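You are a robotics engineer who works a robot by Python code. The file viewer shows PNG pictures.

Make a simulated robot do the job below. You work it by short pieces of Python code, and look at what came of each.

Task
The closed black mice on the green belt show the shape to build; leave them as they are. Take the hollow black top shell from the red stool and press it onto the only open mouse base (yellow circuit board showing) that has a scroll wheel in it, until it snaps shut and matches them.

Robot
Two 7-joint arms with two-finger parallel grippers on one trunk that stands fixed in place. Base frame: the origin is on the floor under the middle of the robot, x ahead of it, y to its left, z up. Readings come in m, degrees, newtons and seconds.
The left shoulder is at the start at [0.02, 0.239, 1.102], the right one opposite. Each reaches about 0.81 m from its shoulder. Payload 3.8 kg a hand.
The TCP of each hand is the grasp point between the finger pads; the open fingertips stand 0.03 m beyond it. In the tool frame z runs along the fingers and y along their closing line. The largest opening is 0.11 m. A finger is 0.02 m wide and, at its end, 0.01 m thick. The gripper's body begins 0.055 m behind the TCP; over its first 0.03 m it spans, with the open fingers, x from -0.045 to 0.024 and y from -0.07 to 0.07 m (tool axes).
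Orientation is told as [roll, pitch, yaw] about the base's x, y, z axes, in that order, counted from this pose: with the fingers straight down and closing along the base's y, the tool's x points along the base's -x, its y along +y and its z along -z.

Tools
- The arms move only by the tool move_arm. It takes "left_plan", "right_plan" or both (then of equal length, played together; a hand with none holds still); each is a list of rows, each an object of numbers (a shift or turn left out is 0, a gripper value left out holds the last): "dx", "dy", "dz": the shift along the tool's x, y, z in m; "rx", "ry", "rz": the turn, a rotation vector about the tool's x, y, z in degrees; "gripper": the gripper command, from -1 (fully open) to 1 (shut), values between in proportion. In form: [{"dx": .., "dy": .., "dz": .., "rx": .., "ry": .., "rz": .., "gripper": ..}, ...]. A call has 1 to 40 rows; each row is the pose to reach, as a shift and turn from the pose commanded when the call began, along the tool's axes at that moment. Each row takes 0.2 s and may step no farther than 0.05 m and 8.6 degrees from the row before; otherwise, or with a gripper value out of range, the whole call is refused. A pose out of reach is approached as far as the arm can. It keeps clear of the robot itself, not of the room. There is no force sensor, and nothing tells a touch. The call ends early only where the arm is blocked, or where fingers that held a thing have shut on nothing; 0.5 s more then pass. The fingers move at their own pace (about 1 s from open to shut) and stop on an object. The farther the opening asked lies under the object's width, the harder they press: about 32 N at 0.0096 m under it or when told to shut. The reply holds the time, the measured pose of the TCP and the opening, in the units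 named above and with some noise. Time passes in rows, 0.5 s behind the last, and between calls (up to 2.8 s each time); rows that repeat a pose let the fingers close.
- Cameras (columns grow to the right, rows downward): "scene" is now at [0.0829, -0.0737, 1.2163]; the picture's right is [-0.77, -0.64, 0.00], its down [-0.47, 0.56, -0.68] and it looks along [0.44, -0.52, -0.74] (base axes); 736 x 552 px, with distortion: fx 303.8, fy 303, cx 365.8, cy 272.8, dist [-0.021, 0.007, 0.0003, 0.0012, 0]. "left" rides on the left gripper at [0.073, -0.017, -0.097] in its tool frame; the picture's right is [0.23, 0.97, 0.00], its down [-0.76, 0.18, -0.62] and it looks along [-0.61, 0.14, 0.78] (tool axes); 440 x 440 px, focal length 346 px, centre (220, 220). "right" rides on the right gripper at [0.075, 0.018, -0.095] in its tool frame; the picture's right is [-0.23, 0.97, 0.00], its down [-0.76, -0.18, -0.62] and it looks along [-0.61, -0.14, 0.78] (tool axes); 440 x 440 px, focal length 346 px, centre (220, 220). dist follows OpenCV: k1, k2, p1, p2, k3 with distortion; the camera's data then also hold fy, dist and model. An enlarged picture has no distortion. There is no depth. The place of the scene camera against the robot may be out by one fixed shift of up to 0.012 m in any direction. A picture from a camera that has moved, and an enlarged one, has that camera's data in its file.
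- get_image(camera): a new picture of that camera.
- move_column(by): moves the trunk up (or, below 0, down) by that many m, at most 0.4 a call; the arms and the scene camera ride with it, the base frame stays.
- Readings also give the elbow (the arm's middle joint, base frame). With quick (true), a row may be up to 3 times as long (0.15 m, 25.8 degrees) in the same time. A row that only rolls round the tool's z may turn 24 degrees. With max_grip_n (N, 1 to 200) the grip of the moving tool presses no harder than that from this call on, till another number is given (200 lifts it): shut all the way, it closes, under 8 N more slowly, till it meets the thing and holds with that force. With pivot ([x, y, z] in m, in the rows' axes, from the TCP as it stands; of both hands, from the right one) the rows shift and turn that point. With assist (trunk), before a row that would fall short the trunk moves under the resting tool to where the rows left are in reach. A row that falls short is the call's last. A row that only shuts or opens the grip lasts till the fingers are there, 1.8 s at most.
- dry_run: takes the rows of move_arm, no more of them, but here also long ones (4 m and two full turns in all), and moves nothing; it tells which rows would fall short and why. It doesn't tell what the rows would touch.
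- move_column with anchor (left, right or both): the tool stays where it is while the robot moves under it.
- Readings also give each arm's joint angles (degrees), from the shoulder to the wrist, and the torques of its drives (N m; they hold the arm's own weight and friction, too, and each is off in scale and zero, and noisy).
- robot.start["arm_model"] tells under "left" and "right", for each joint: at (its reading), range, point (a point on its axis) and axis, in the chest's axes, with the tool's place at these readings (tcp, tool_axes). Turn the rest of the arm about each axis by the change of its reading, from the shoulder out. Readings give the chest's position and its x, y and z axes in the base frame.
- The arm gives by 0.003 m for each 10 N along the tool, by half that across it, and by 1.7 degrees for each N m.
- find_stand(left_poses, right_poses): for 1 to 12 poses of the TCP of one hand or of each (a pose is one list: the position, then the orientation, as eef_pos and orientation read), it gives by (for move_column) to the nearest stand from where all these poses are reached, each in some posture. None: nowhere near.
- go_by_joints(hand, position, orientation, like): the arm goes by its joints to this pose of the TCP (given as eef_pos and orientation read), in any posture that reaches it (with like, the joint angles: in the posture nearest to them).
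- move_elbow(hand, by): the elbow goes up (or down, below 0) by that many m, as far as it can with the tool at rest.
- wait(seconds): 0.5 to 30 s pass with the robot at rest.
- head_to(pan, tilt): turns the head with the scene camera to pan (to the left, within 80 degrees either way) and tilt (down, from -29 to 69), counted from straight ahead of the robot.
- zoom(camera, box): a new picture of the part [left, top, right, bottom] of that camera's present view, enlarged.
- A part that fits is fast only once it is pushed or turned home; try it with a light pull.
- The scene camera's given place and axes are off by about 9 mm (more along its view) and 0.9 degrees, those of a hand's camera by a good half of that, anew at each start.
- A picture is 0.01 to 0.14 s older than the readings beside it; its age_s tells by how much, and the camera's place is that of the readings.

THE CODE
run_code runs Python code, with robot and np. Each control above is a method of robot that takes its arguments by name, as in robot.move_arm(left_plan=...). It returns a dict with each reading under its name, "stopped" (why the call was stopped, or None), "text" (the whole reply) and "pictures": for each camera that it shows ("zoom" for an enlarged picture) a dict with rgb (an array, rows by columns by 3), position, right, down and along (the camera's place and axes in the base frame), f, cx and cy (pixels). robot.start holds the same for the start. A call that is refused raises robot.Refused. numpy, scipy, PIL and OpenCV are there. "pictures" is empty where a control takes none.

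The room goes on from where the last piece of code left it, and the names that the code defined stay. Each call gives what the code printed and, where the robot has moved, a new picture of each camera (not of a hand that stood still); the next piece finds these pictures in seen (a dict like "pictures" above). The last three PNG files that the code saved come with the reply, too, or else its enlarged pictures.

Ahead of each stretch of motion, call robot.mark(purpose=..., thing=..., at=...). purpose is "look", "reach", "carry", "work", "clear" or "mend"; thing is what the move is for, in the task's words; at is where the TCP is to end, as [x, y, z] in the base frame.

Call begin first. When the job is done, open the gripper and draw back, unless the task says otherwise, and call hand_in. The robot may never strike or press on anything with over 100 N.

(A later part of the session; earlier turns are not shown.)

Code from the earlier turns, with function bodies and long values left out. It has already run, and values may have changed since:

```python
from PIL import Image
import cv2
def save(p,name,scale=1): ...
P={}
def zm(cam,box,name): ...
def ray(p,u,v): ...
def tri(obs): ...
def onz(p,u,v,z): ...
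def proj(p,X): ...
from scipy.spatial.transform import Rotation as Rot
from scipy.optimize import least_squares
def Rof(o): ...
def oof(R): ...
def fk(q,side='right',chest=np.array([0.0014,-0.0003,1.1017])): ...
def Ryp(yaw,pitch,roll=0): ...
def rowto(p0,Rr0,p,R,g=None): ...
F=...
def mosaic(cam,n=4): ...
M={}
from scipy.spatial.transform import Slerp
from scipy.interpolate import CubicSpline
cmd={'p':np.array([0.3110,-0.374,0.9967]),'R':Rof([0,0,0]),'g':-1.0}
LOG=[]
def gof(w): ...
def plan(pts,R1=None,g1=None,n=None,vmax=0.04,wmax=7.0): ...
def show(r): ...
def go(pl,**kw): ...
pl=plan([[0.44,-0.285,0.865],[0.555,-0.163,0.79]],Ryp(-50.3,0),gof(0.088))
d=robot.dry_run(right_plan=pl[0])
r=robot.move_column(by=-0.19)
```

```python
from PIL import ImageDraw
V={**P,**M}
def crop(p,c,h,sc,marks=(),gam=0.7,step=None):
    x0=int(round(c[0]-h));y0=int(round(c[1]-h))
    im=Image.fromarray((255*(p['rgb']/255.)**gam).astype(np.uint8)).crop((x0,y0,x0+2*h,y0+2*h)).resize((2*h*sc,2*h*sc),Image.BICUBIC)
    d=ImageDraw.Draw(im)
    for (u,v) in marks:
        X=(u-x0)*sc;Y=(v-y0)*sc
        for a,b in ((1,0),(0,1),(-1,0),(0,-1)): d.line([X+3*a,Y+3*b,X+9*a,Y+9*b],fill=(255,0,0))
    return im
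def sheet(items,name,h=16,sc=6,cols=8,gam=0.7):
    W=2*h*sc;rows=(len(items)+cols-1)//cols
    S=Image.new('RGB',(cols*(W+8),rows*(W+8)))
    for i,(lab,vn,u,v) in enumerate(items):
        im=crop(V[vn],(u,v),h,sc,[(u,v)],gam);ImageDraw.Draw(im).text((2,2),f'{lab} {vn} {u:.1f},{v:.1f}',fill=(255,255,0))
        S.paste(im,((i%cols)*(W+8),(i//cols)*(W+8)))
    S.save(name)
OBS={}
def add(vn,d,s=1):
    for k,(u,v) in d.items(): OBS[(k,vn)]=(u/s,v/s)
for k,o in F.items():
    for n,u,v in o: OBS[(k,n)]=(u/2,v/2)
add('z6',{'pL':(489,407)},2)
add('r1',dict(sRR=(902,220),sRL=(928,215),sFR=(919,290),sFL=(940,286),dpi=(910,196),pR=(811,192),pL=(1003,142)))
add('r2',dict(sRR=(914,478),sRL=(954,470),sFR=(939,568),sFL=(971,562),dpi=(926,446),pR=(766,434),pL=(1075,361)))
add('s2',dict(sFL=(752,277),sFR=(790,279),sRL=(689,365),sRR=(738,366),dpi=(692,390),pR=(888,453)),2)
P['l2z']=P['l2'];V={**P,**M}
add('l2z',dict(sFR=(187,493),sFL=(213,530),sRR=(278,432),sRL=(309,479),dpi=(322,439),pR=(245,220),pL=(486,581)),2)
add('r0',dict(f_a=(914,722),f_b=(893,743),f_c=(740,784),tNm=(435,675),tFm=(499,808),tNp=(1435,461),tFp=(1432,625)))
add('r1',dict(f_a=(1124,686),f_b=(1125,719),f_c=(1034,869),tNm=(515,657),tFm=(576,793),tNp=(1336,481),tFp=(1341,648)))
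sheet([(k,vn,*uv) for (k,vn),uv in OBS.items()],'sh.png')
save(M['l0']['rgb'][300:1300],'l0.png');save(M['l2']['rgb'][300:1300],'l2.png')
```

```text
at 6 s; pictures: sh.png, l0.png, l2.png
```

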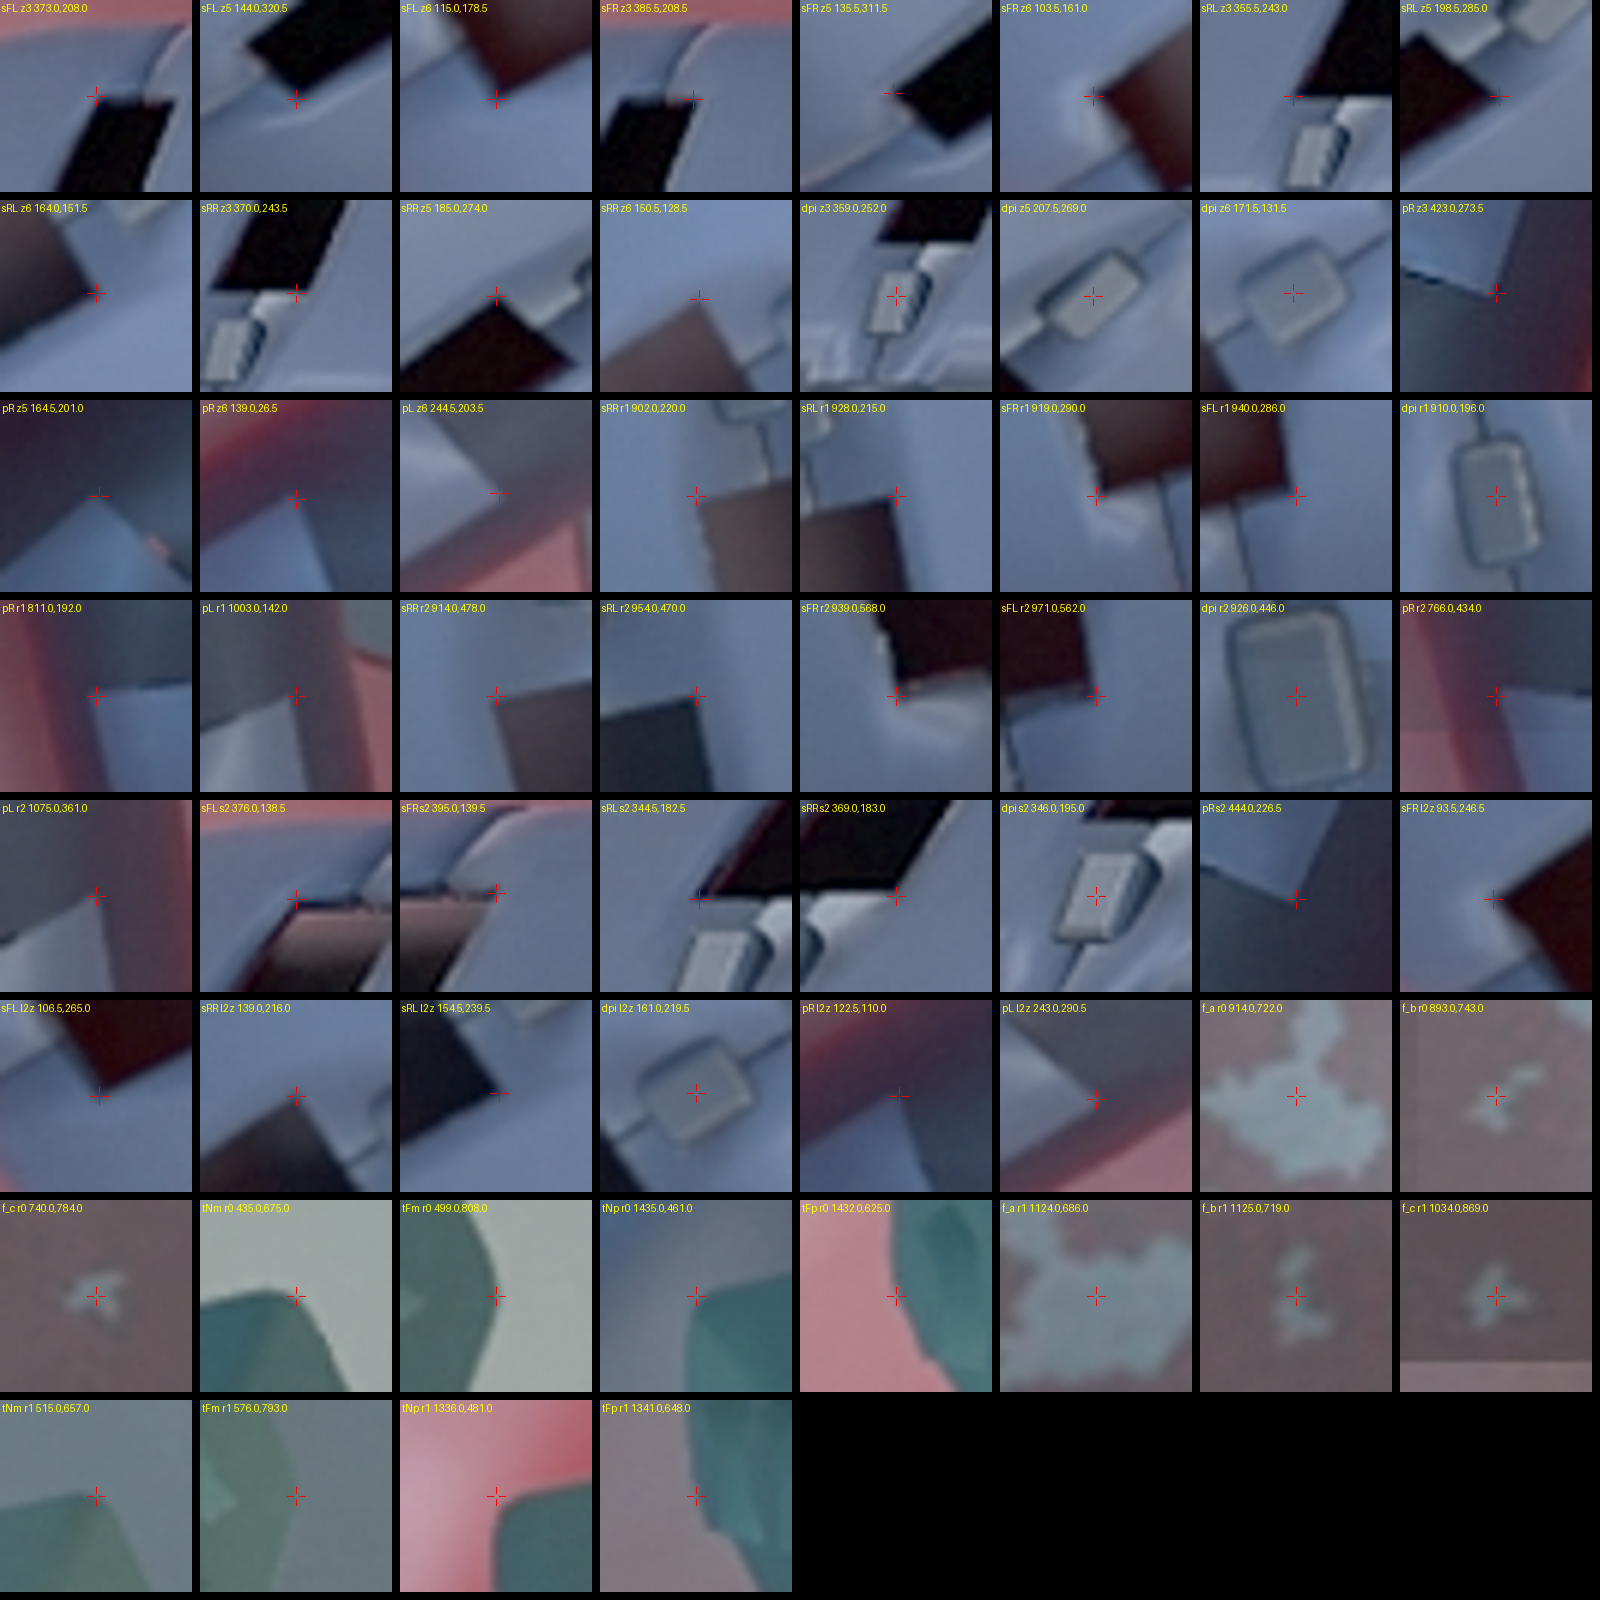

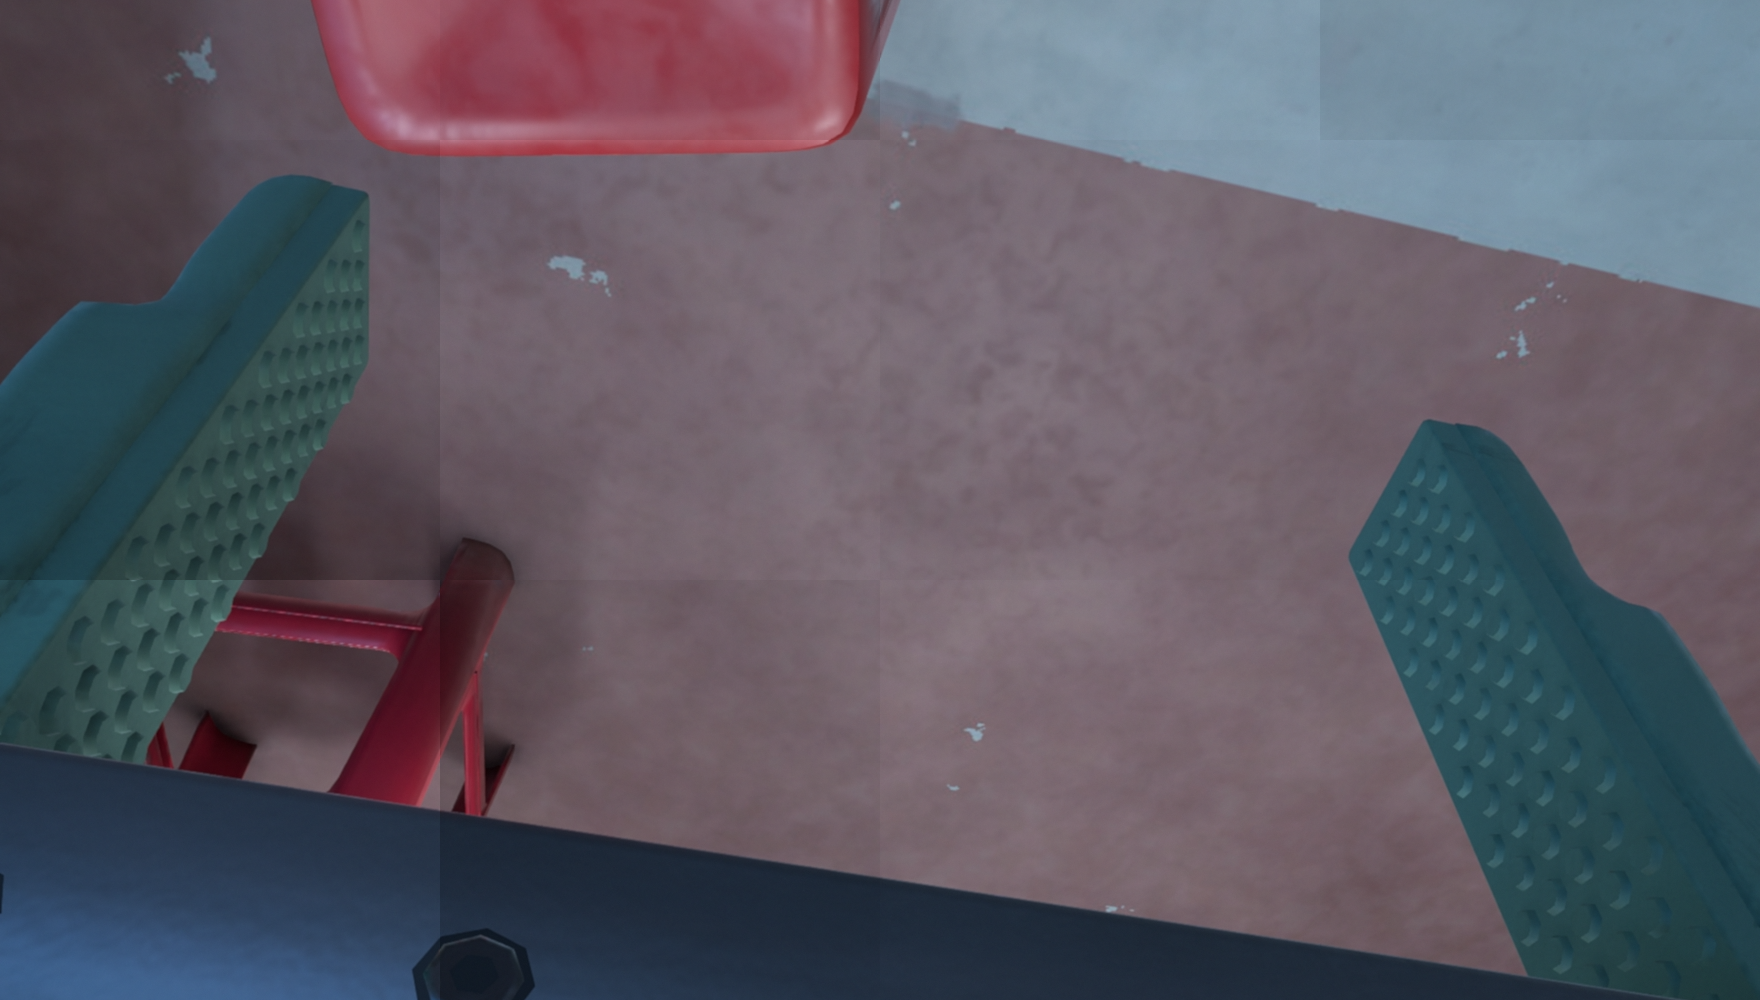

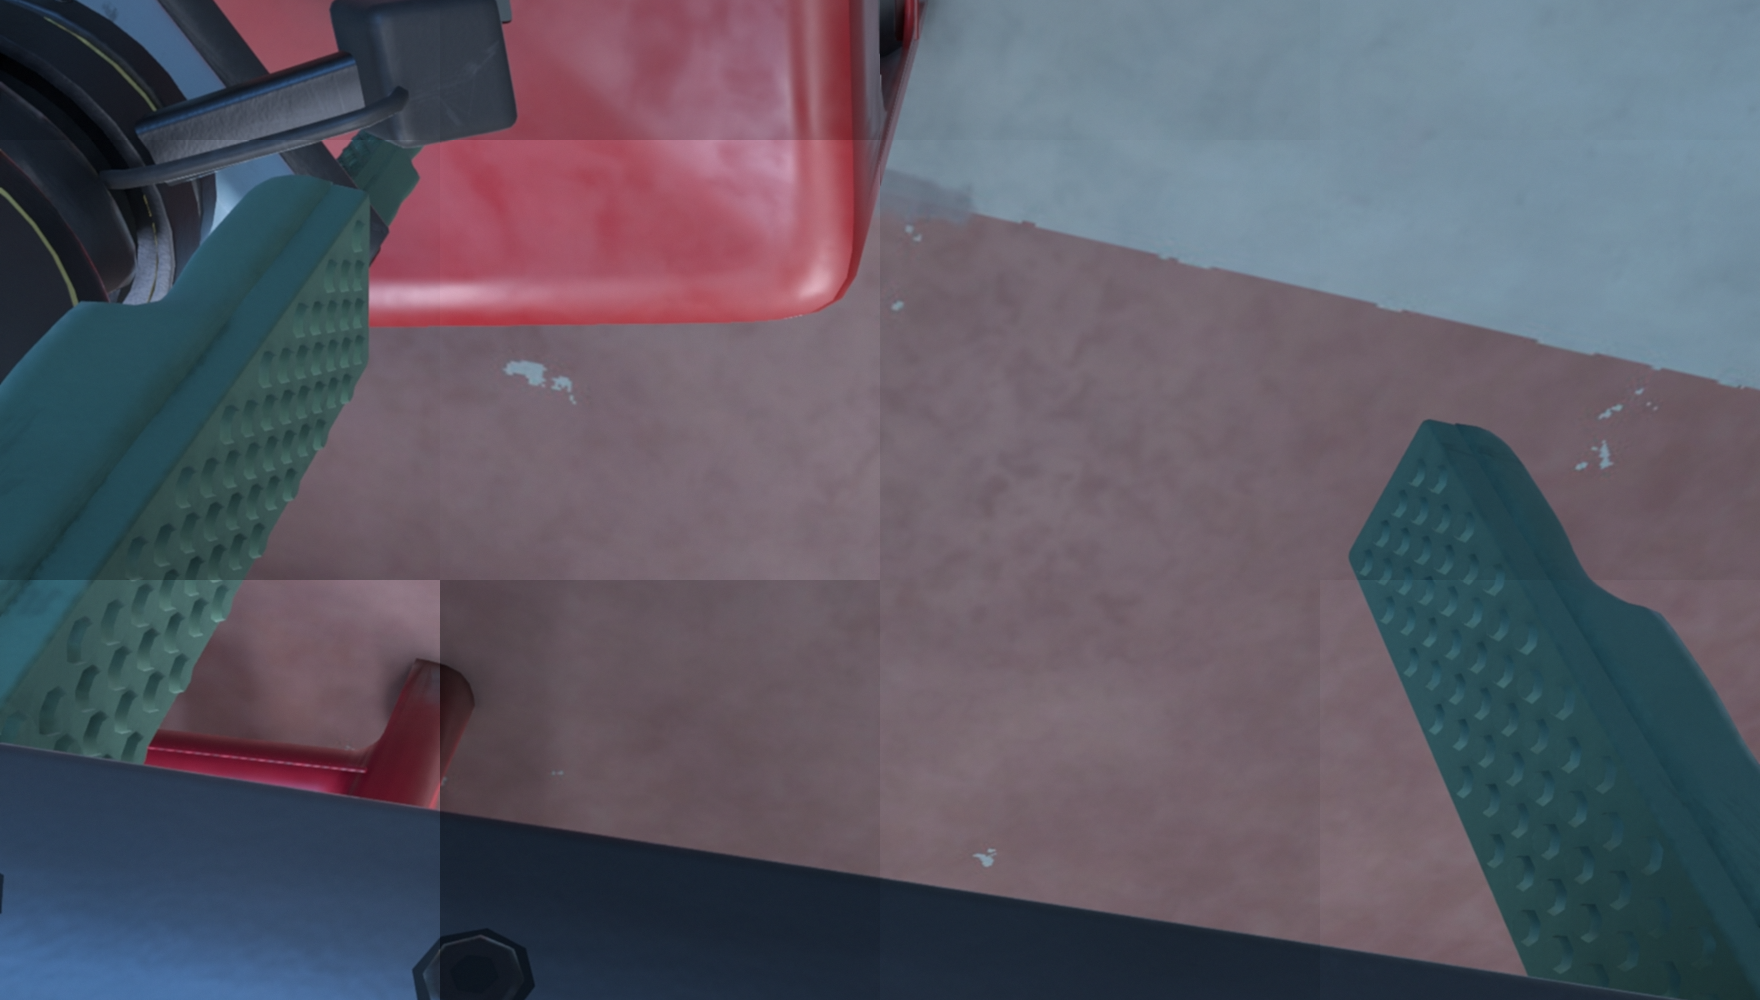

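```python
def Rc(p): return Rot.from_matrix(np.stack([p['right'],p['down'],p['along']],1)).as_matrix()
RD={0:robot.start,1:LOG[0][1],2:LOG[1][1]}
nomp=[];nomR=[]
for i in RD:
    Rt=Rof(RD[i]['right_orientation']);m=M['r%d'%i]
    nomp.append(Rt.T@(m['position']-RD[i]['right_eef_pos']));nomR.append(Rt.T@Rc(m))
    print(nomp[-1],nomR[-1].T.ravel())
NP=np.mean(nomp,0);NR=Rot.from_matrix(nomR).mean().as_matrix()
ST={'z3':('scene',0),'z4':('scene',0),'z5':('right',0),'r0':('right',0),'z6':('left',0),'l0':('left',0),'r1':('right',1),'r2':('right',2),'s2':('scene',2),'b2':('scene',2),'l2z':('left',2),'l2':('left',2),'sample':('scene',1),'sample2':('scene',2)}
add('l0',dict(f_a=(199,365),f_b=(171,378),f_d=(567,565),f_e=(895,505),f_f=(1501,655),f_g=(975,1034)))
add('l2',dict(f_d=(525,671),f_e=(897.5,606),f_f=(1581,766),f_g=(985,1160)))
add('r1',dict(f_a=(1125,688),f_c=(1034,868.5)));add('r0',dict(f_a=(913.5,725)))
add('z3',dict(f_a=(1174,28)),2)
add('r0',dict(scm=(412.5,1238),scp=(1392,1090.5),scm2=(62.5,1290.5)))
add('z4',dict(bL=(379.5,367.5),bR=(478.5,349),yL=(244,181.5),yR=(348.5,163),bd=(345,229.5),h1=(249.5,224.5),h2=(286,260.5),h3=(366,222),h4=(282,238)))
add('b2',dict(bL=(782,693),bR=(1014,662),yL=(437,360),bd=(683,439),h1=(452,454),h2=(542,511.5),h3=(726,445.5),h4=(533,473)),2)
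def campose(vn,CD,SD):
    cam,i=ST[vn];p=V[vn];R=Rc(p);c=CD[cam];s=SD.get((cam,i),np.zeros(6))
    R=R@Rot.from_rotvec(s[3:]).as_matrix();o=p['position']+s[:3]
    return o+R@c[:3],R@Rot.from_rotvec(c[3:]).as_matrix()
def pix(p,o,R,X):
    Y=(X-o)@R;return np.stack([p['cx']+p['f']*Y[...,0]/Y[...,2],p['cy']+p['f']*Y[...,1]/Y[...,2]],-1)
TOOLPTS=('tNm','tFm','tNp','tFp','scm','scp','scm2')
def toolpt(k,w,t):
    if k[0]=='t': return np.array([(t[0] if k[1]=='N' else -t[0]),(1 if k[2]=='p' else -1)*(w/2+t[1]),t[2]])
    return np.array([t[3],{'scm':-t[4],'scp':t[4],'scm2':-t[5]}[k],t[6]])
def BA(verbose=True):
    global CD,SD,PT,TT,C,CT
    names=sorted({k for k,_ in OBS if k not in TOOLPTS and sum(1 for kk,_ in OBS if kk==k)>1})
    sts=sorted({ST[v] for _,v in OBS});cams=['scene','right','left']
    t0=np.array([0.01,0,0.03,0.024,0.025,0.05,-0.06]);ts=np.array([0.0007,0.0007,0.0005,0.001,0.1,0.1,0.1])
    x0=np.r_[np.zeros(18+6*len(sts)),t0,np.concatenate([tri([(V[v],*uv) for (kk,v),uv in OBS.items() if kk==k])[0] for k in names])]
    def unpack(x):
        n=18+6*len(sts)
        return {c:x[6*i:6*i+6] for i,c in enumerate(cams)},{s:x[18+6*i:24+6*i] for i,s in enumerate(sts)},x[n:n+7],{k:x[n+7+3*i:n+10+3*i] for i,k in enumerate(names)}
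    keys=[(k,v) for (k,v) in OBS if k in names or k in TOOLPTS]
    def res(x):
        CD,SD,t,PT=unpack(x);out=[];cp={v:campose(v,CD,SD) for v in {v for _,v in keys}}
        ot=NP+NR@CD['right'][:3];Rt=NR@Rot.from_rotvec(CD['right'][3:]).as_matrix()
        for k,v in keys:
            if k in TOOLPTS:
                rd=RD[ST[v][1]];X=toolpt(k,rd['right_opening'],t)
                if ST[v][0]=='right': out.append((pix(V[v],ot,Rt,X)-OBS[k,v])/2.0)
                else: out.append((pix(V[v],*cp[v],np.array(rd['right_eef_pos'])+Rof(rd['right_orientation'])@X)-OBS[k,v])/2.0)
            else: out.append((pix(V[v],*cp[v],PT[k])-OBS[k,v])/(1.5 if k=='f_a' else 0.6))
        for c in cams: out.append(CD[c]/(np.r_[[0.009]*3,[0.012]*3] if c=='scene' else np.r_[[0.004]*3,[0.007]*3]))
        for s in sts: out.append(SD[s]/(np.r_[[0.0002]*3,[0.0003 if s[0]=='scene' else 0.0009]*3]))
        out.append((t-t0)/ts)
        out.append([PT[k][2]/0.001 for k in names if k.startswith('f_')])
        return np.concatenate(out)
    s=least_squares(res,x0,x_scale=0.001)
    CD,SD,TT,PT=unpack(s.x);sd=np.sqrt(np.diag(np.linalg.inv(s.jac.T@s.jac)));CDs,_,_,PTs=unpack(sd)
    C={}
    for v in ST:
        o,R=campose(v,CD,SD);C[v]=dict(V[v],position=o,right=R[:,0],down=R[:,1],along=R[:,2])
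    Rt=NR@Rot.from_rotvec(CD['right'][3:]).as_matrix();CT=dict(position=NP+NR@CD['right'][:3],right=Rt[:,0],down=Rt[:,1],along=Rt[:,2],f=1384.9,cx=880.,cy=880.)
    if verbose:
        print('cost',s.cost,len(s.fun)-len(s.x))
        for c in cams: print(c,CD[c][:3]*1000,np.degrees(CD[c][3:]),'sd',(CDs[c][:3]*1000).round(2),np.degrees(CDs[c][3:]).round(2))
        print('tool',TT)
        for k in names: print(k,PT[k],(PTs[k]*1000).round(2))
        for i,kv in enumerate(keys):
            if np.abs(s.fun[2*i:2*i+2]).max()>2: print('outlier',kv,s.fun[2*i:2*i+2])
BA()
```

```text
[ 0.0749  0.017  -0.0958] [-0.2275  0.9738  0.0036 -0.7621 -0.1757 -0.6232 -0.6062 -0.1445  0.7821]
[ 0.0768  0.0181 -0.0952] [-0.2274  0.9738 -0.0019 -0.7606 -0.1788 -0.6241 -0.6081 -0.1405  0.7813]
[ 0.075   0.0168 -0.0951] [-0.2282  0.9736 -0.0012 -0.7615 -0.1793 -0.6229 -0.6066 -0.1412  0.7823]
cost 55.80869755546594 121
scene [ 7.4248 14.9531 -2.579 ] [ 0.3664 -0.3789  0.2522] sd [1.76 1.62 2.17] [0.1  0.12 0.17]
right [-4.9875  8.5511 -9.3383] [ 0.1138  0.0797 -0.1582] sd [0.22 0.4  1.16] [0.06 0.07 0.06]
left [-3.0661  0.466  -1.4986] [ 0.0767  0.1432 -0.2155] sd [0.99 1.22 1.52] [0.09 0.08 0.13]
tool [ 0.0097  0.0003  0.0301  0.0236  0.0248  0.0451 -0.0633]
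bL [ 0.3071 -0.6848  0.7584] [2.1  1.6  2.05]
bR [ 0.2917 -0.7084  0.7581] [2.15 1.67 2.1 ]
bd [ 0.3413 -0.7254  0.7646] [2.19 1.69 2.08]
dpi [ 0.5641 -0.1752  0.4695] [0.38 0.54 0.97]
f_a [ 0.9163 -0.4888 -0.0002] [1.34 1.19 0.98]
f_b [ 0.9322 -0.5118 -0.0004] [1.2  1.07 0.93]
f_c [ 0.9444 -0.6663  0.0002] [1.39 1.2  0.94]
f_d [ 1.0251 -0.1763  0.    ] [1.35 1.21 0.99]
f_e [0.9009 0.0991 0.    ] [1.4  1.26 0.99]
f_f [ 0.9127  0.6917 -0.    ] [2.54 2.34 0.99]
f_g [1.5119 0.3448 0.    ] [3.13 2.3  0.99]
h1 [ 0.3659 -0.7197  0.7589] [2.17 1.66 2.05]
h2 [ 0.3495 -0.7105  0.7592] [2.15 1.64 2.05]
h3 [ 0.3418 -0.7394  0.7597] [2.22 1.73 2.1 ]
h4 [ 0.3552 -0.7184  0.7597] [2.17 1.66 2.06]
pL [ 0.5816 -0.1524  0.462 ] [0.49 0.59 1.53]
pR [ 0.5387 -0.1885  0.4623] [0.4  0.54 0.95]
sFL [ 0.5846 -0.1948  0.4596] [0.39 0.55 0.96]
sFR [ 0.5795 -0.1983  0.4604] [0.39 0.55 0.96]
sRL [ 0.5711 -0.1778  0.4667] [0.38 0.54 0.97]
sRR [ 0.5654 -0.1823  0.4669] [0.38 0.54 0.96]
yL [ 0.3737 -0.728   0.765 ] [2.2  1.68 2.05]
outlier ('sRR', 'z3') [ 2.4569 -0.5018]
at 6 s; pictures: none, as the robot has not moved
```

```python
def Rz(a): return Rot.from_euler('z',a,degrees=True).as_matrix()
def ortho(p,c,yaw,z,hw=0.06,hl=0.07,res=0.0002,gam=0.7,grid=True):
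    ys=np.arange(hw,-hw,-res)-res/2;xs=np.arange(hl,-hl,-res)-res/2
    Y,X=np.meshgrid(ys,xs);W=np.stack([X,Y,0*X],-1).reshape(-1,3)@Rz(yaw).T+[c[0],c[1],z]
    uv=(proj(p,W)-0.5).reshape(*X.shape,2).astype(np.float32)
    im=cv2.remap((255*(p['rgb']/255.)**gam).astype(np.uint8),uv[...,0],uv[...,1],cv2.INTER_CUBIC)
    if grid:
        for a in np.arange(-0.1,0.101,0.01):
            for b in np.arange(-0.1,0.101,0.01):
                cv2.drawMarker(im,(int(round((hw-b)/res)),int(round((hl-a)/res))),(255,255,0) if abs(a)>1e-6 and abs(b)>1e-6 else (0,255,0),cv2.MARKER_CROSS,5)
    return im
# hole's top edges: far edge in s2 and the same edge in r2
for z in (0.436,0.440,0.444,0.448):
    print(z,'s2',onz(C['s2'],322/2,575/2,z),onz(C['s2'],422/2,477/2,z),'r2',onz(C['r2'],1236,245,z),onz(C['r2'],1199,349,z))
sc=np.array([0.5545,-0.1635]);sy=-50.0
save(np.hstack([ortho(C[v],sc,sy,0.442) for v in ('r2','s2','l2z')]),'o1.png')
save(np.hstack([ortho(C[v],sc,sy,0.442) for v in ('r1','z5','z6')]),'o2.png')
```

```text
0.436 s2 [ 0.6073 -0.1266  0.436 ] [ 0.6119 -0.1458  0.436 ] r2 [ 0.604  -0.1271  0.436 ] [ 0.6088 -0.1456  0.436 ]
0.44 s2 [ 0.6036 -0.1262  0.44  ] [ 0.6082 -0.1453  0.44  ] r2 [ 0.6027 -0.1266  0.44  ] [ 0.6074 -0.1449  0.44  ]
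0.444 s2 [ 0.5999 -0.1258  0.444 ] [ 0.6045 -0.1448  0.444 ] r2 [ 0.6014 -0.1262  0.444 ] [ 0.606  -0.1442  0.444 ]
0.448 s2 [ 0.5962 -0.1254  0.448 ] [ 0.6008 -0.1442  0.448 ] r2 [ 0.6001 -0.1258  0.448 ] [ 0.6046 -0.1435  0.448 ]
at 6 s; pictures: o1.png, o2.png
```

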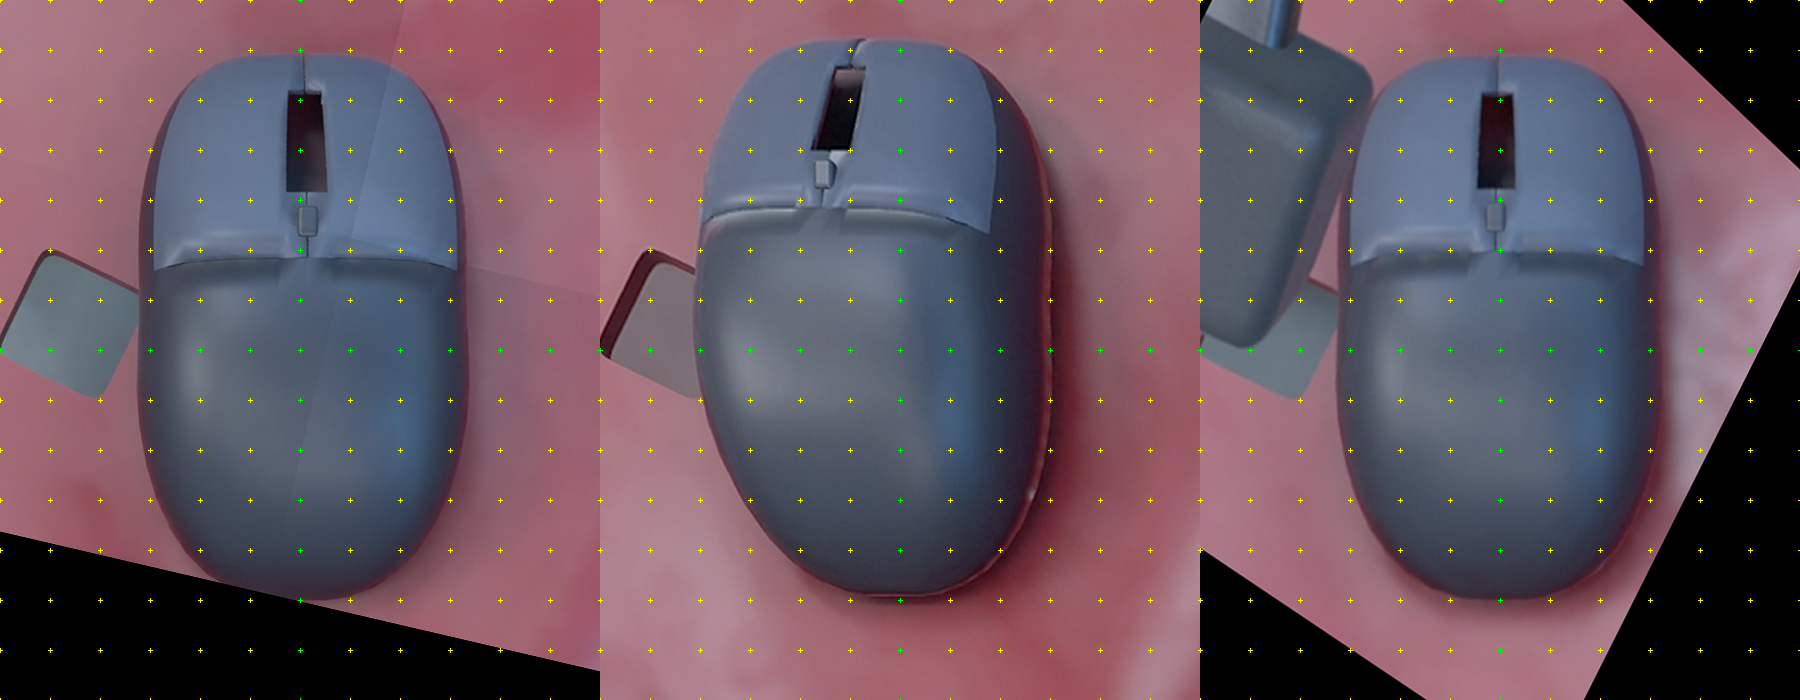

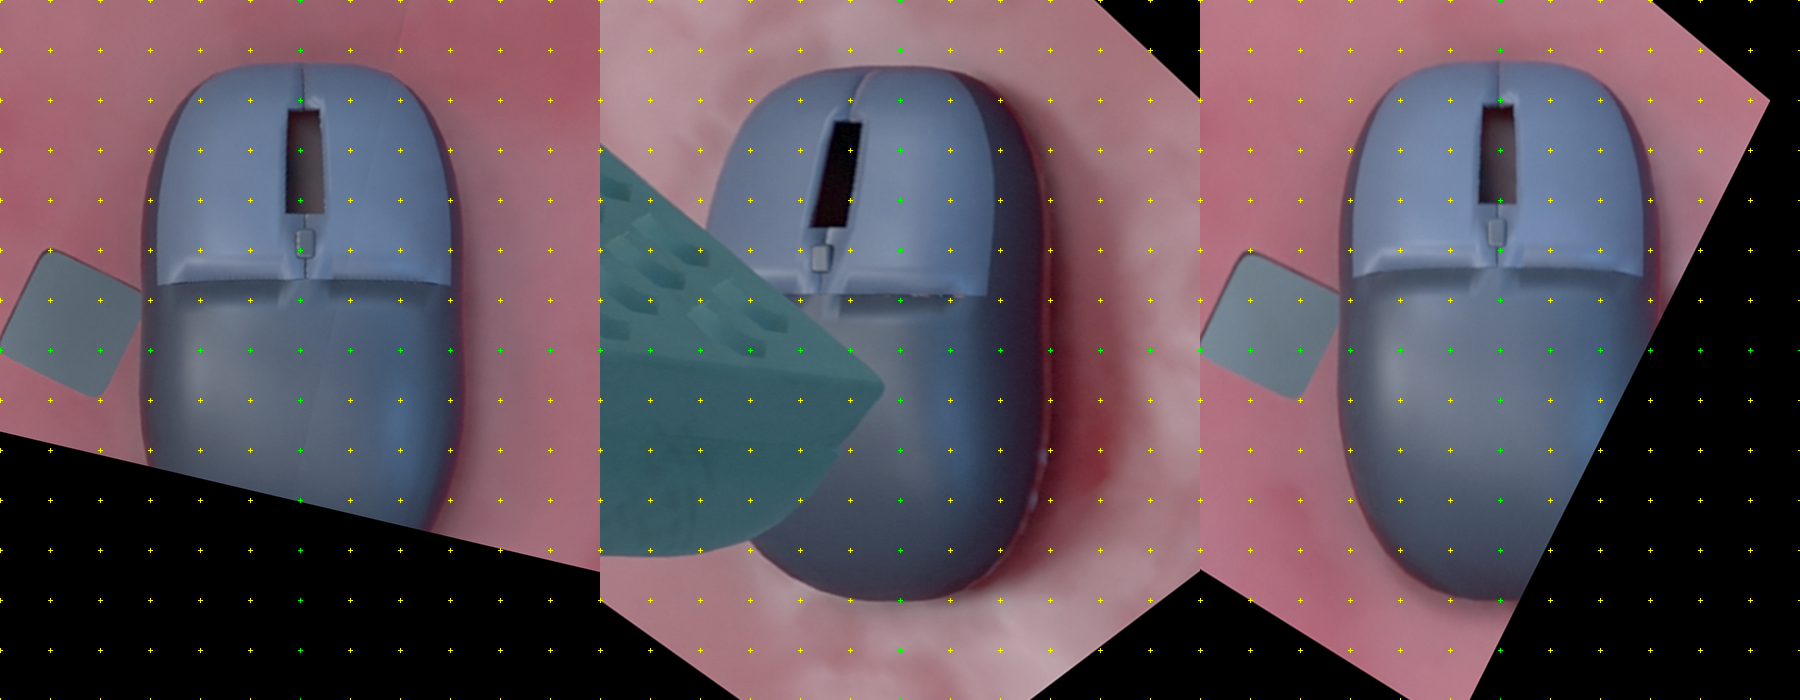

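```python
cmd['p']=np.array([0.5541,-0.1630,0.5998]);cmd['R']=Ryp(-50.2,0)
g=np.r_[sc+0.002*Rz(-50)[:2,0],0.4755]
pl=plan([g],Ryp(-50.0,0),vmax=0.028)
d=robot.dry_run(right_plan=pl[0]);print(len(pl[0]),d['text'])
if 'every row' in d['text']:
    robot.mark(purpose='reach',thing='hollow black top shell on the red stool',at=[float(a) for a in g])
    r=go(pl);RD[3]=r
    M['r3'],_=mosaic('right');save(M['r3'],'r3.png');V['r3']=M['r3'];ST['r3']=('right',3)
    V['s3']=zm('scene',[185,285,280,356],'s3');ST['s3']=('scene',3);save(V['s3'],'s3.png',2)
```

```text
7 every row is in reach
stopped None
clock 8.2
right_eef_pos [0.5541, -0.1648, 0.4777]
right_orientation [0.0, 0.0, -50.1]
right_opening 0.09
right_joint angles [55.0, 12.7, -62.2, 46.6, 52.9, -79.2, 79.1]
right_joint torques [14.57, -0.65, 3.88, 3.26, 0.12, 0.29, -0.09]
right_elbow [0.2888, -0.2843, 0.7422]
chest position [-0.0, 0.0003, 0.9119]
trunk travel left (down, up) [-0.008, 0.562]
cmd [ 0.5558 -0.165   0.4755] [  0.   0. -50.]
s3 {'position': array([ 0.0824, -0.0735,  1.0271]), 'right': array([-0.7653, -0.6436, -0.0003]), 'down': array([-0.4728,  0.5626, -0.6782]), 'along': array([ 0.4367, -0.5189, -0.7349]), 'f': 2313.8, 'cx': 1391.3, 'cy': -91.9, 'age_s': 0.027, 'rgb': (550, 736, 3)}
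at 8 s; pictures: scene, right, r3.png, s3.png
```

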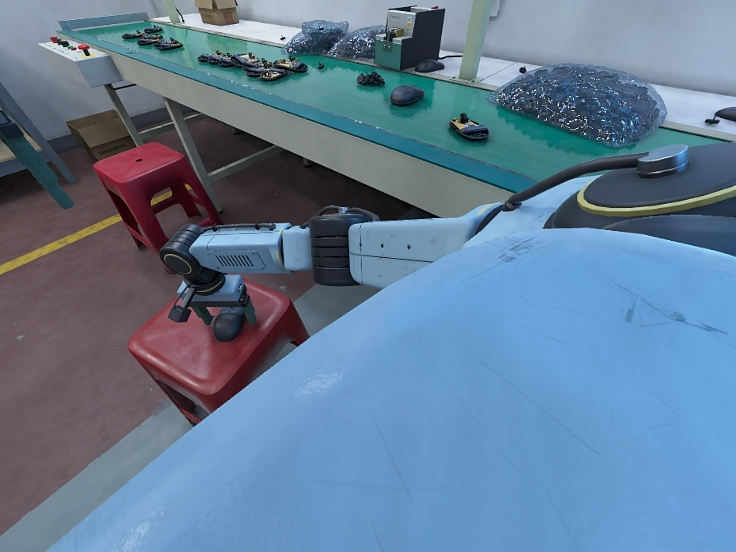

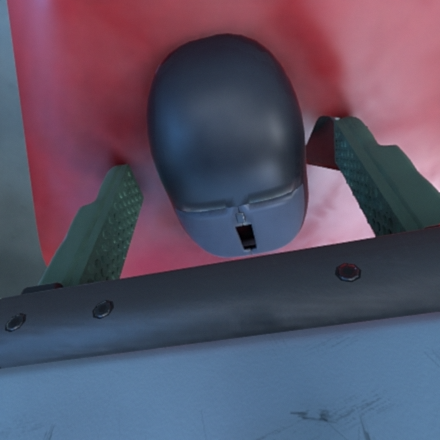

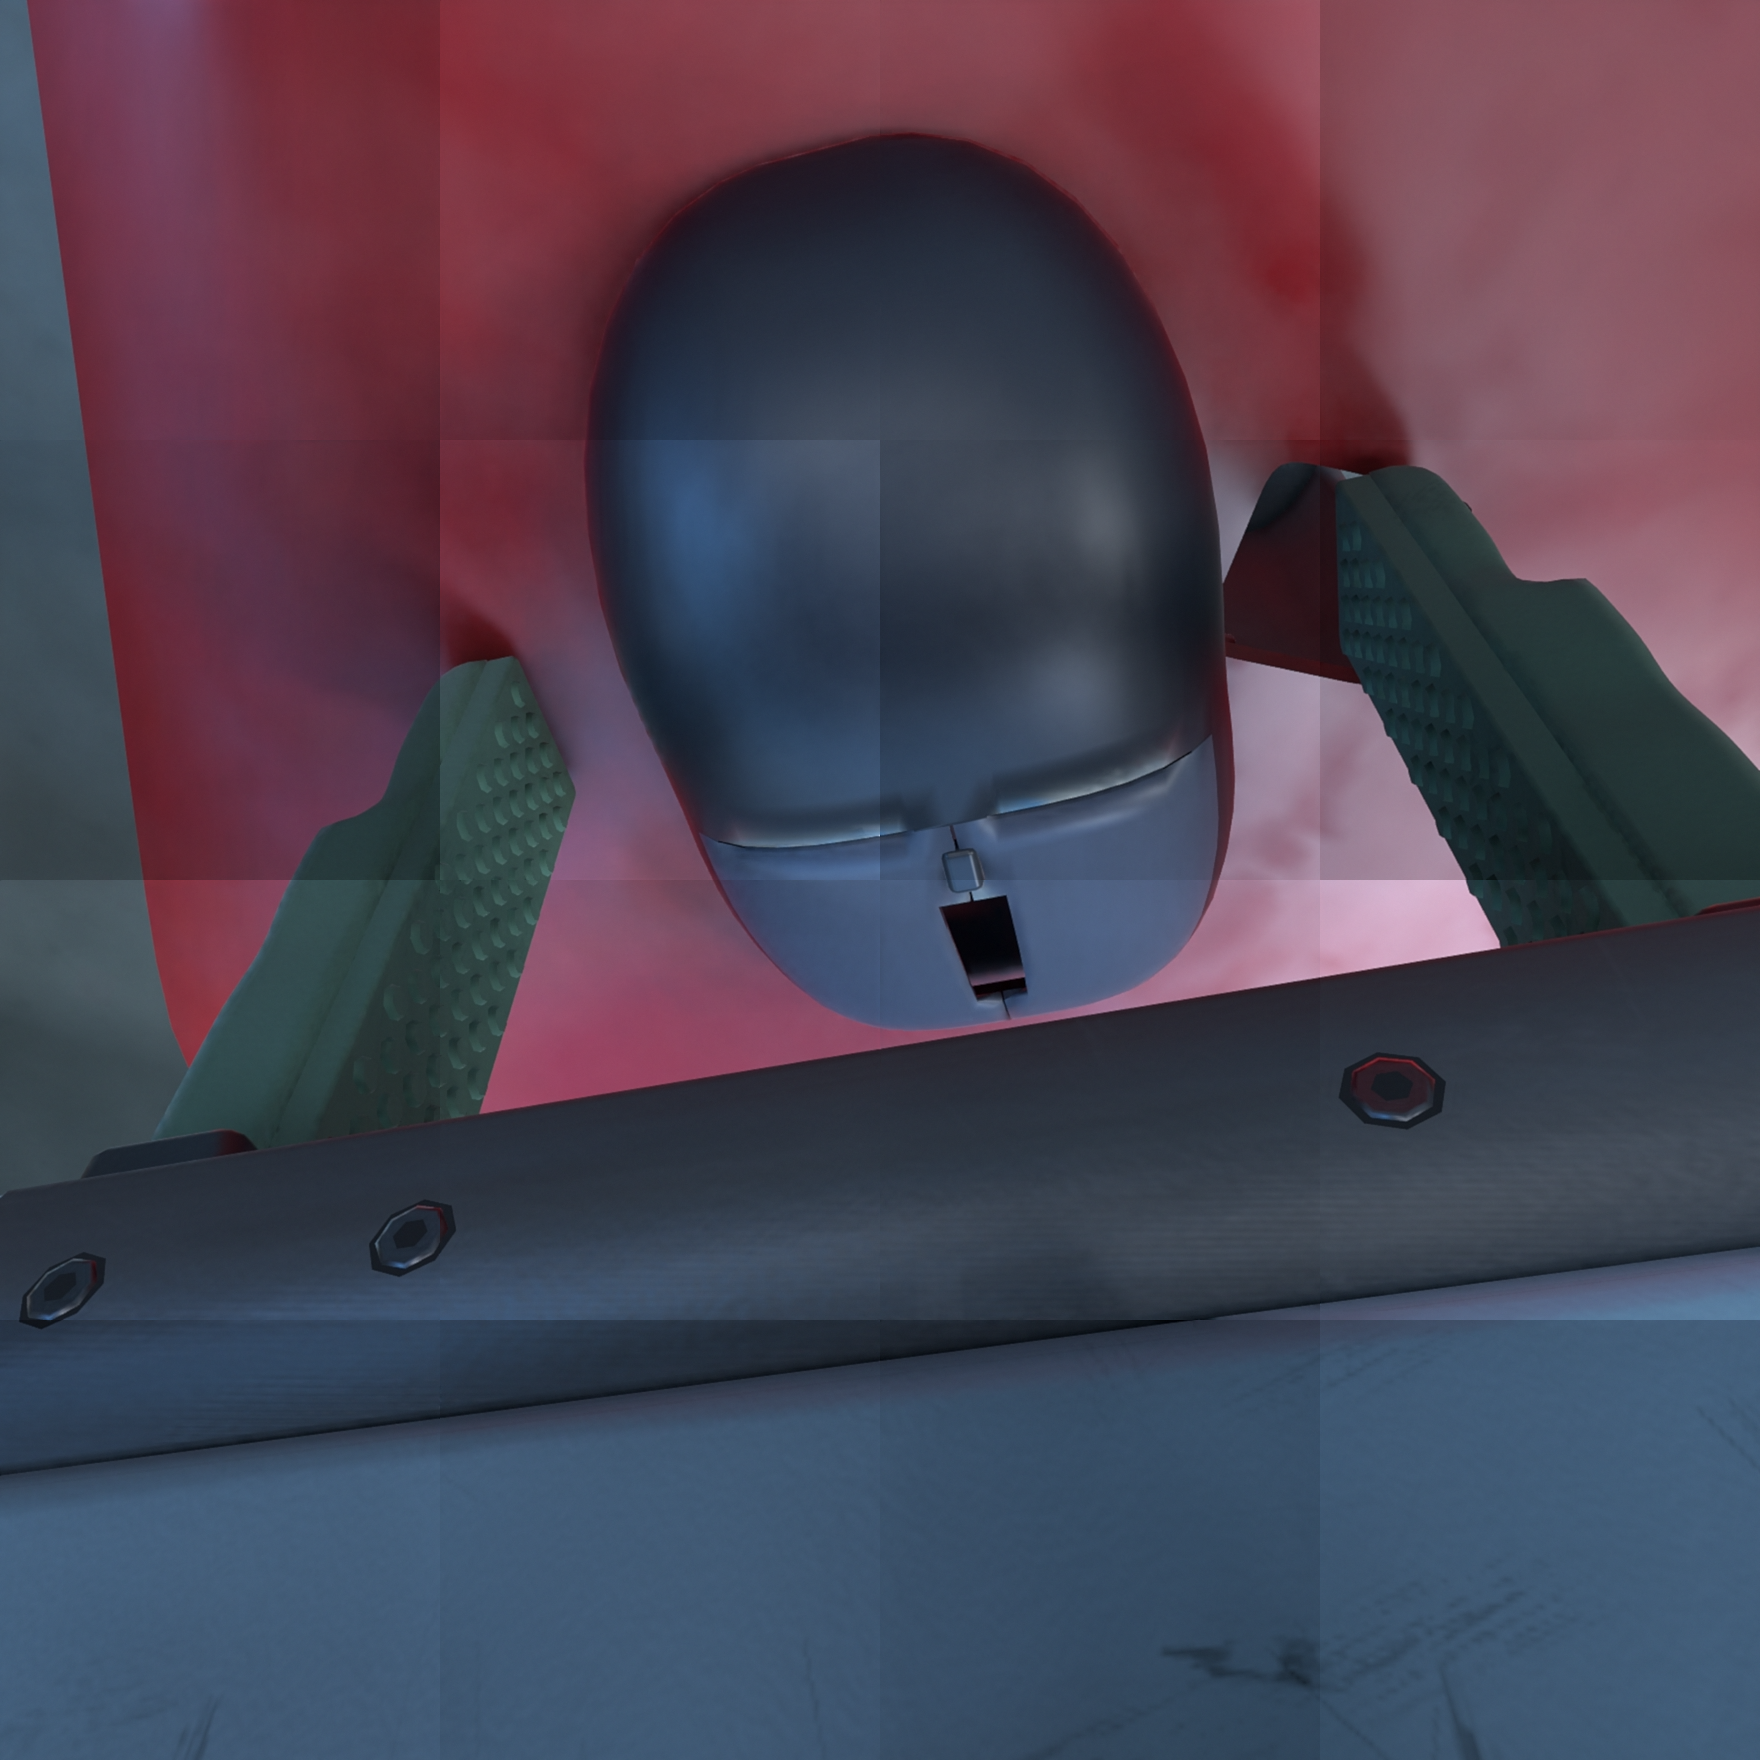

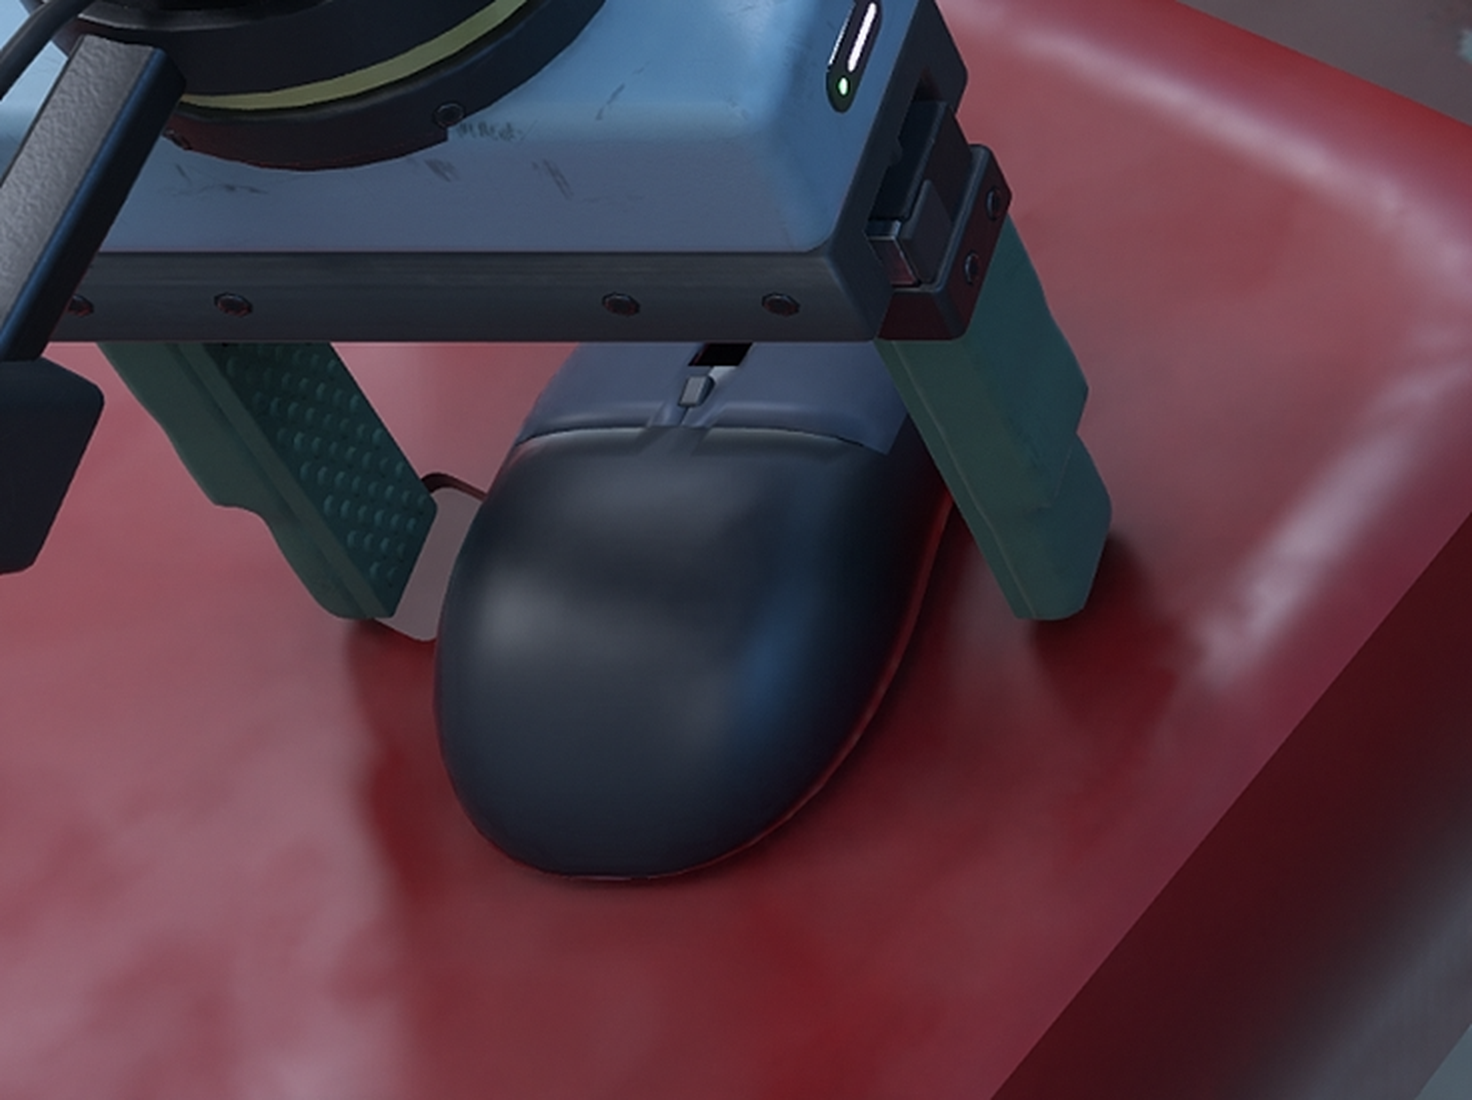

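```python
add('r3',dict(sRR=(939.5,907),sRL=(1006.5,895.5),sFR=(977.5,1000.5),sFL=(1028,993),dpi=(962.5,871.5),pR=(700,834),pL=(1212.5,735.5)))
add('s3',dict(sRL=(690,365),sRR=(740,366),dpi=(693.5,390),pR=(889.5,453.5),scp=(232,304),scm=(620,304),scm2=(779,304),tNp=(391,617),tFp=(438,508),tNm=(1017,618)),2)
BA()
sheet([(k,vn,*uv) for (k,vn),uv in OBS.items() if vn in('r3','s3')],'sh.png')
print(SD[('right',3)],SD[('right',2)])
for k in ('dpi','pL','pR','sRL','sRR','sFL','sFR'): print(k,Rz(-50).T@(PT[k]-np.r_[sc,0]))
for z in (0.440,0.442,0.444):
    print(z,'s2',onz(C['s2'],322/2,575/2,z),onz(C['s2'],422/2,477/2,z),'r2',onz(C['r2'],1236,245,z),onz(C['r2'],1199,349,z))
save(np.hstack([ortho(C[v],sc,sy,0.442) for v in ('r2','s2','r3')]),'o1.png')
```

```text
cost 69.74484795871807 155
scene [ 6.4762 14.2071 -2.7132] [ 0.3099 -0.3332  0.2403] sd [1.54 1.28 1.82] [0.08 0.1  0.14]
right [ -4.9655   8.7461 -10.3816] [ 0.1237  0.067  -0.169 ] sd [0.15 0.36 0.72] [0.05 0.05 0.05]
left [-2.6679  1.0068 -2.5123] [ 0.096   0.1531 -0.2015] sd [0.81 1.16 1.37] [0.09 0.07 0.12]
tool [ 0.0098  0.0007  0.0302  0.0236  0.025   0.0456 -0.0637]
bL [ 0.3074 -0.6846  0.7585] [1.75 1.44 1.76]
bR [ 0.2919 -0.7082  0.7583] [1.79 1.52 1.8 ]
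bd [ 0.3416 -0.7251  0.7647] [1.83 1.53 1.79]
dpi [ 0.5636 -0.1748  0.4702] [0.26 0.27 0.68]
f_a [ 0.9159 -0.4886 -0.0002] [1.17 0.96 0.97]
f_b [ 0.9319 -0.5116 -0.0003] [1.   0.75 0.92]
f_c [ 0.9441 -0.6662  0.0003] [1.18 0.88 0.93]
f_d [ 1.0248 -0.1759  0.    ] [1.25 0.95 0.99]
f_e [0.9006 0.0998 0.    ] [1.34 1.01 0.99]
f_f [ 0.9126  0.6929 -0.    ] [2.44 2.07 0.99]
f_g [1.512  0.3455 0.    ] [3.04 1.92 0.99]
h1 [ 0.3662 -0.7195  0.7589] [1.81 1.51 1.77]
h2 [ 0.3498 -0.7102  0.7593] [1.8  1.49 1.77]
h3 [ 0.3421 -0.7391  0.7598] [1.85 1.57 1.81]
h4 [ 0.3555 -0.7182  0.7598] [1.81 1.51 1.78]
pL [ 0.5811 -0.152   0.463 ] [0.31 0.29 0.76]
pR [ 0.5382 -0.1881  0.463 ] [0.26 0.27 0.68]
sFL [ 0.5842 -0.1944  0.4603] [0.28 0.29 0.69]
sFR [ 0.5791 -0.198   0.4609] [0.28 0.29 0.69]
sRL [ 0.5707 -0.1775  0.4674] [0.27 0.28 0.69]
sRR [ 0.5649 -0.182   0.4676] [0.27 0.28 0.68]
yL [ 0.374  -0.7277  0.765 ] [1.83 1.53 1.78]
outlier ('sRR', 'z3') [ 2.7389 -0.5292]
[ 0.0003 -0.0002  0.0002 -0.0011  0.0006 -0.0001] [ 0.0002  0.0001  0.     -0.0001  0.001   0.0005]
dpi [ 0.0145 -0.0003  0.4702]
pL [0.0083 0.0278 0.463 ]
pR [ 0.0084 -0.0283  0.463 ]
sRL [0.0211 0.0035 0.4674]
sRR [ 0.0208 -0.0039  0.4676]
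sFL [0.0427 0.0029 0.4603]
sFR [ 0.0422 -0.0033  0.4609]
0.44 s2 [ 0.6037 -0.126   0.44  ] [ 0.6083 -0.1451  0.44  ] r2 [ 0.6025 -0.1263  0.44  ] [ 0.6072 -0.1446  0.44  ]
0.442 s2 [ 0.6019 -0.1258  0.442 ] [ 0.6065 -0.1448  0.442 ] r2 [ 0.6018 -0.1261  0.442 ] [ 0.6065 -0.1443  0.442 ]
0.444 s2 [ 0.6001 -0.1256  0.444 ] [ 0.6046 -0.1446  0.444 ] r2 [ 0.6012 -0.1259  0.444 ] [ 0.6058 -0.1439  0.444 ]
at 8 s; pictures: sh.png, o1.png
```

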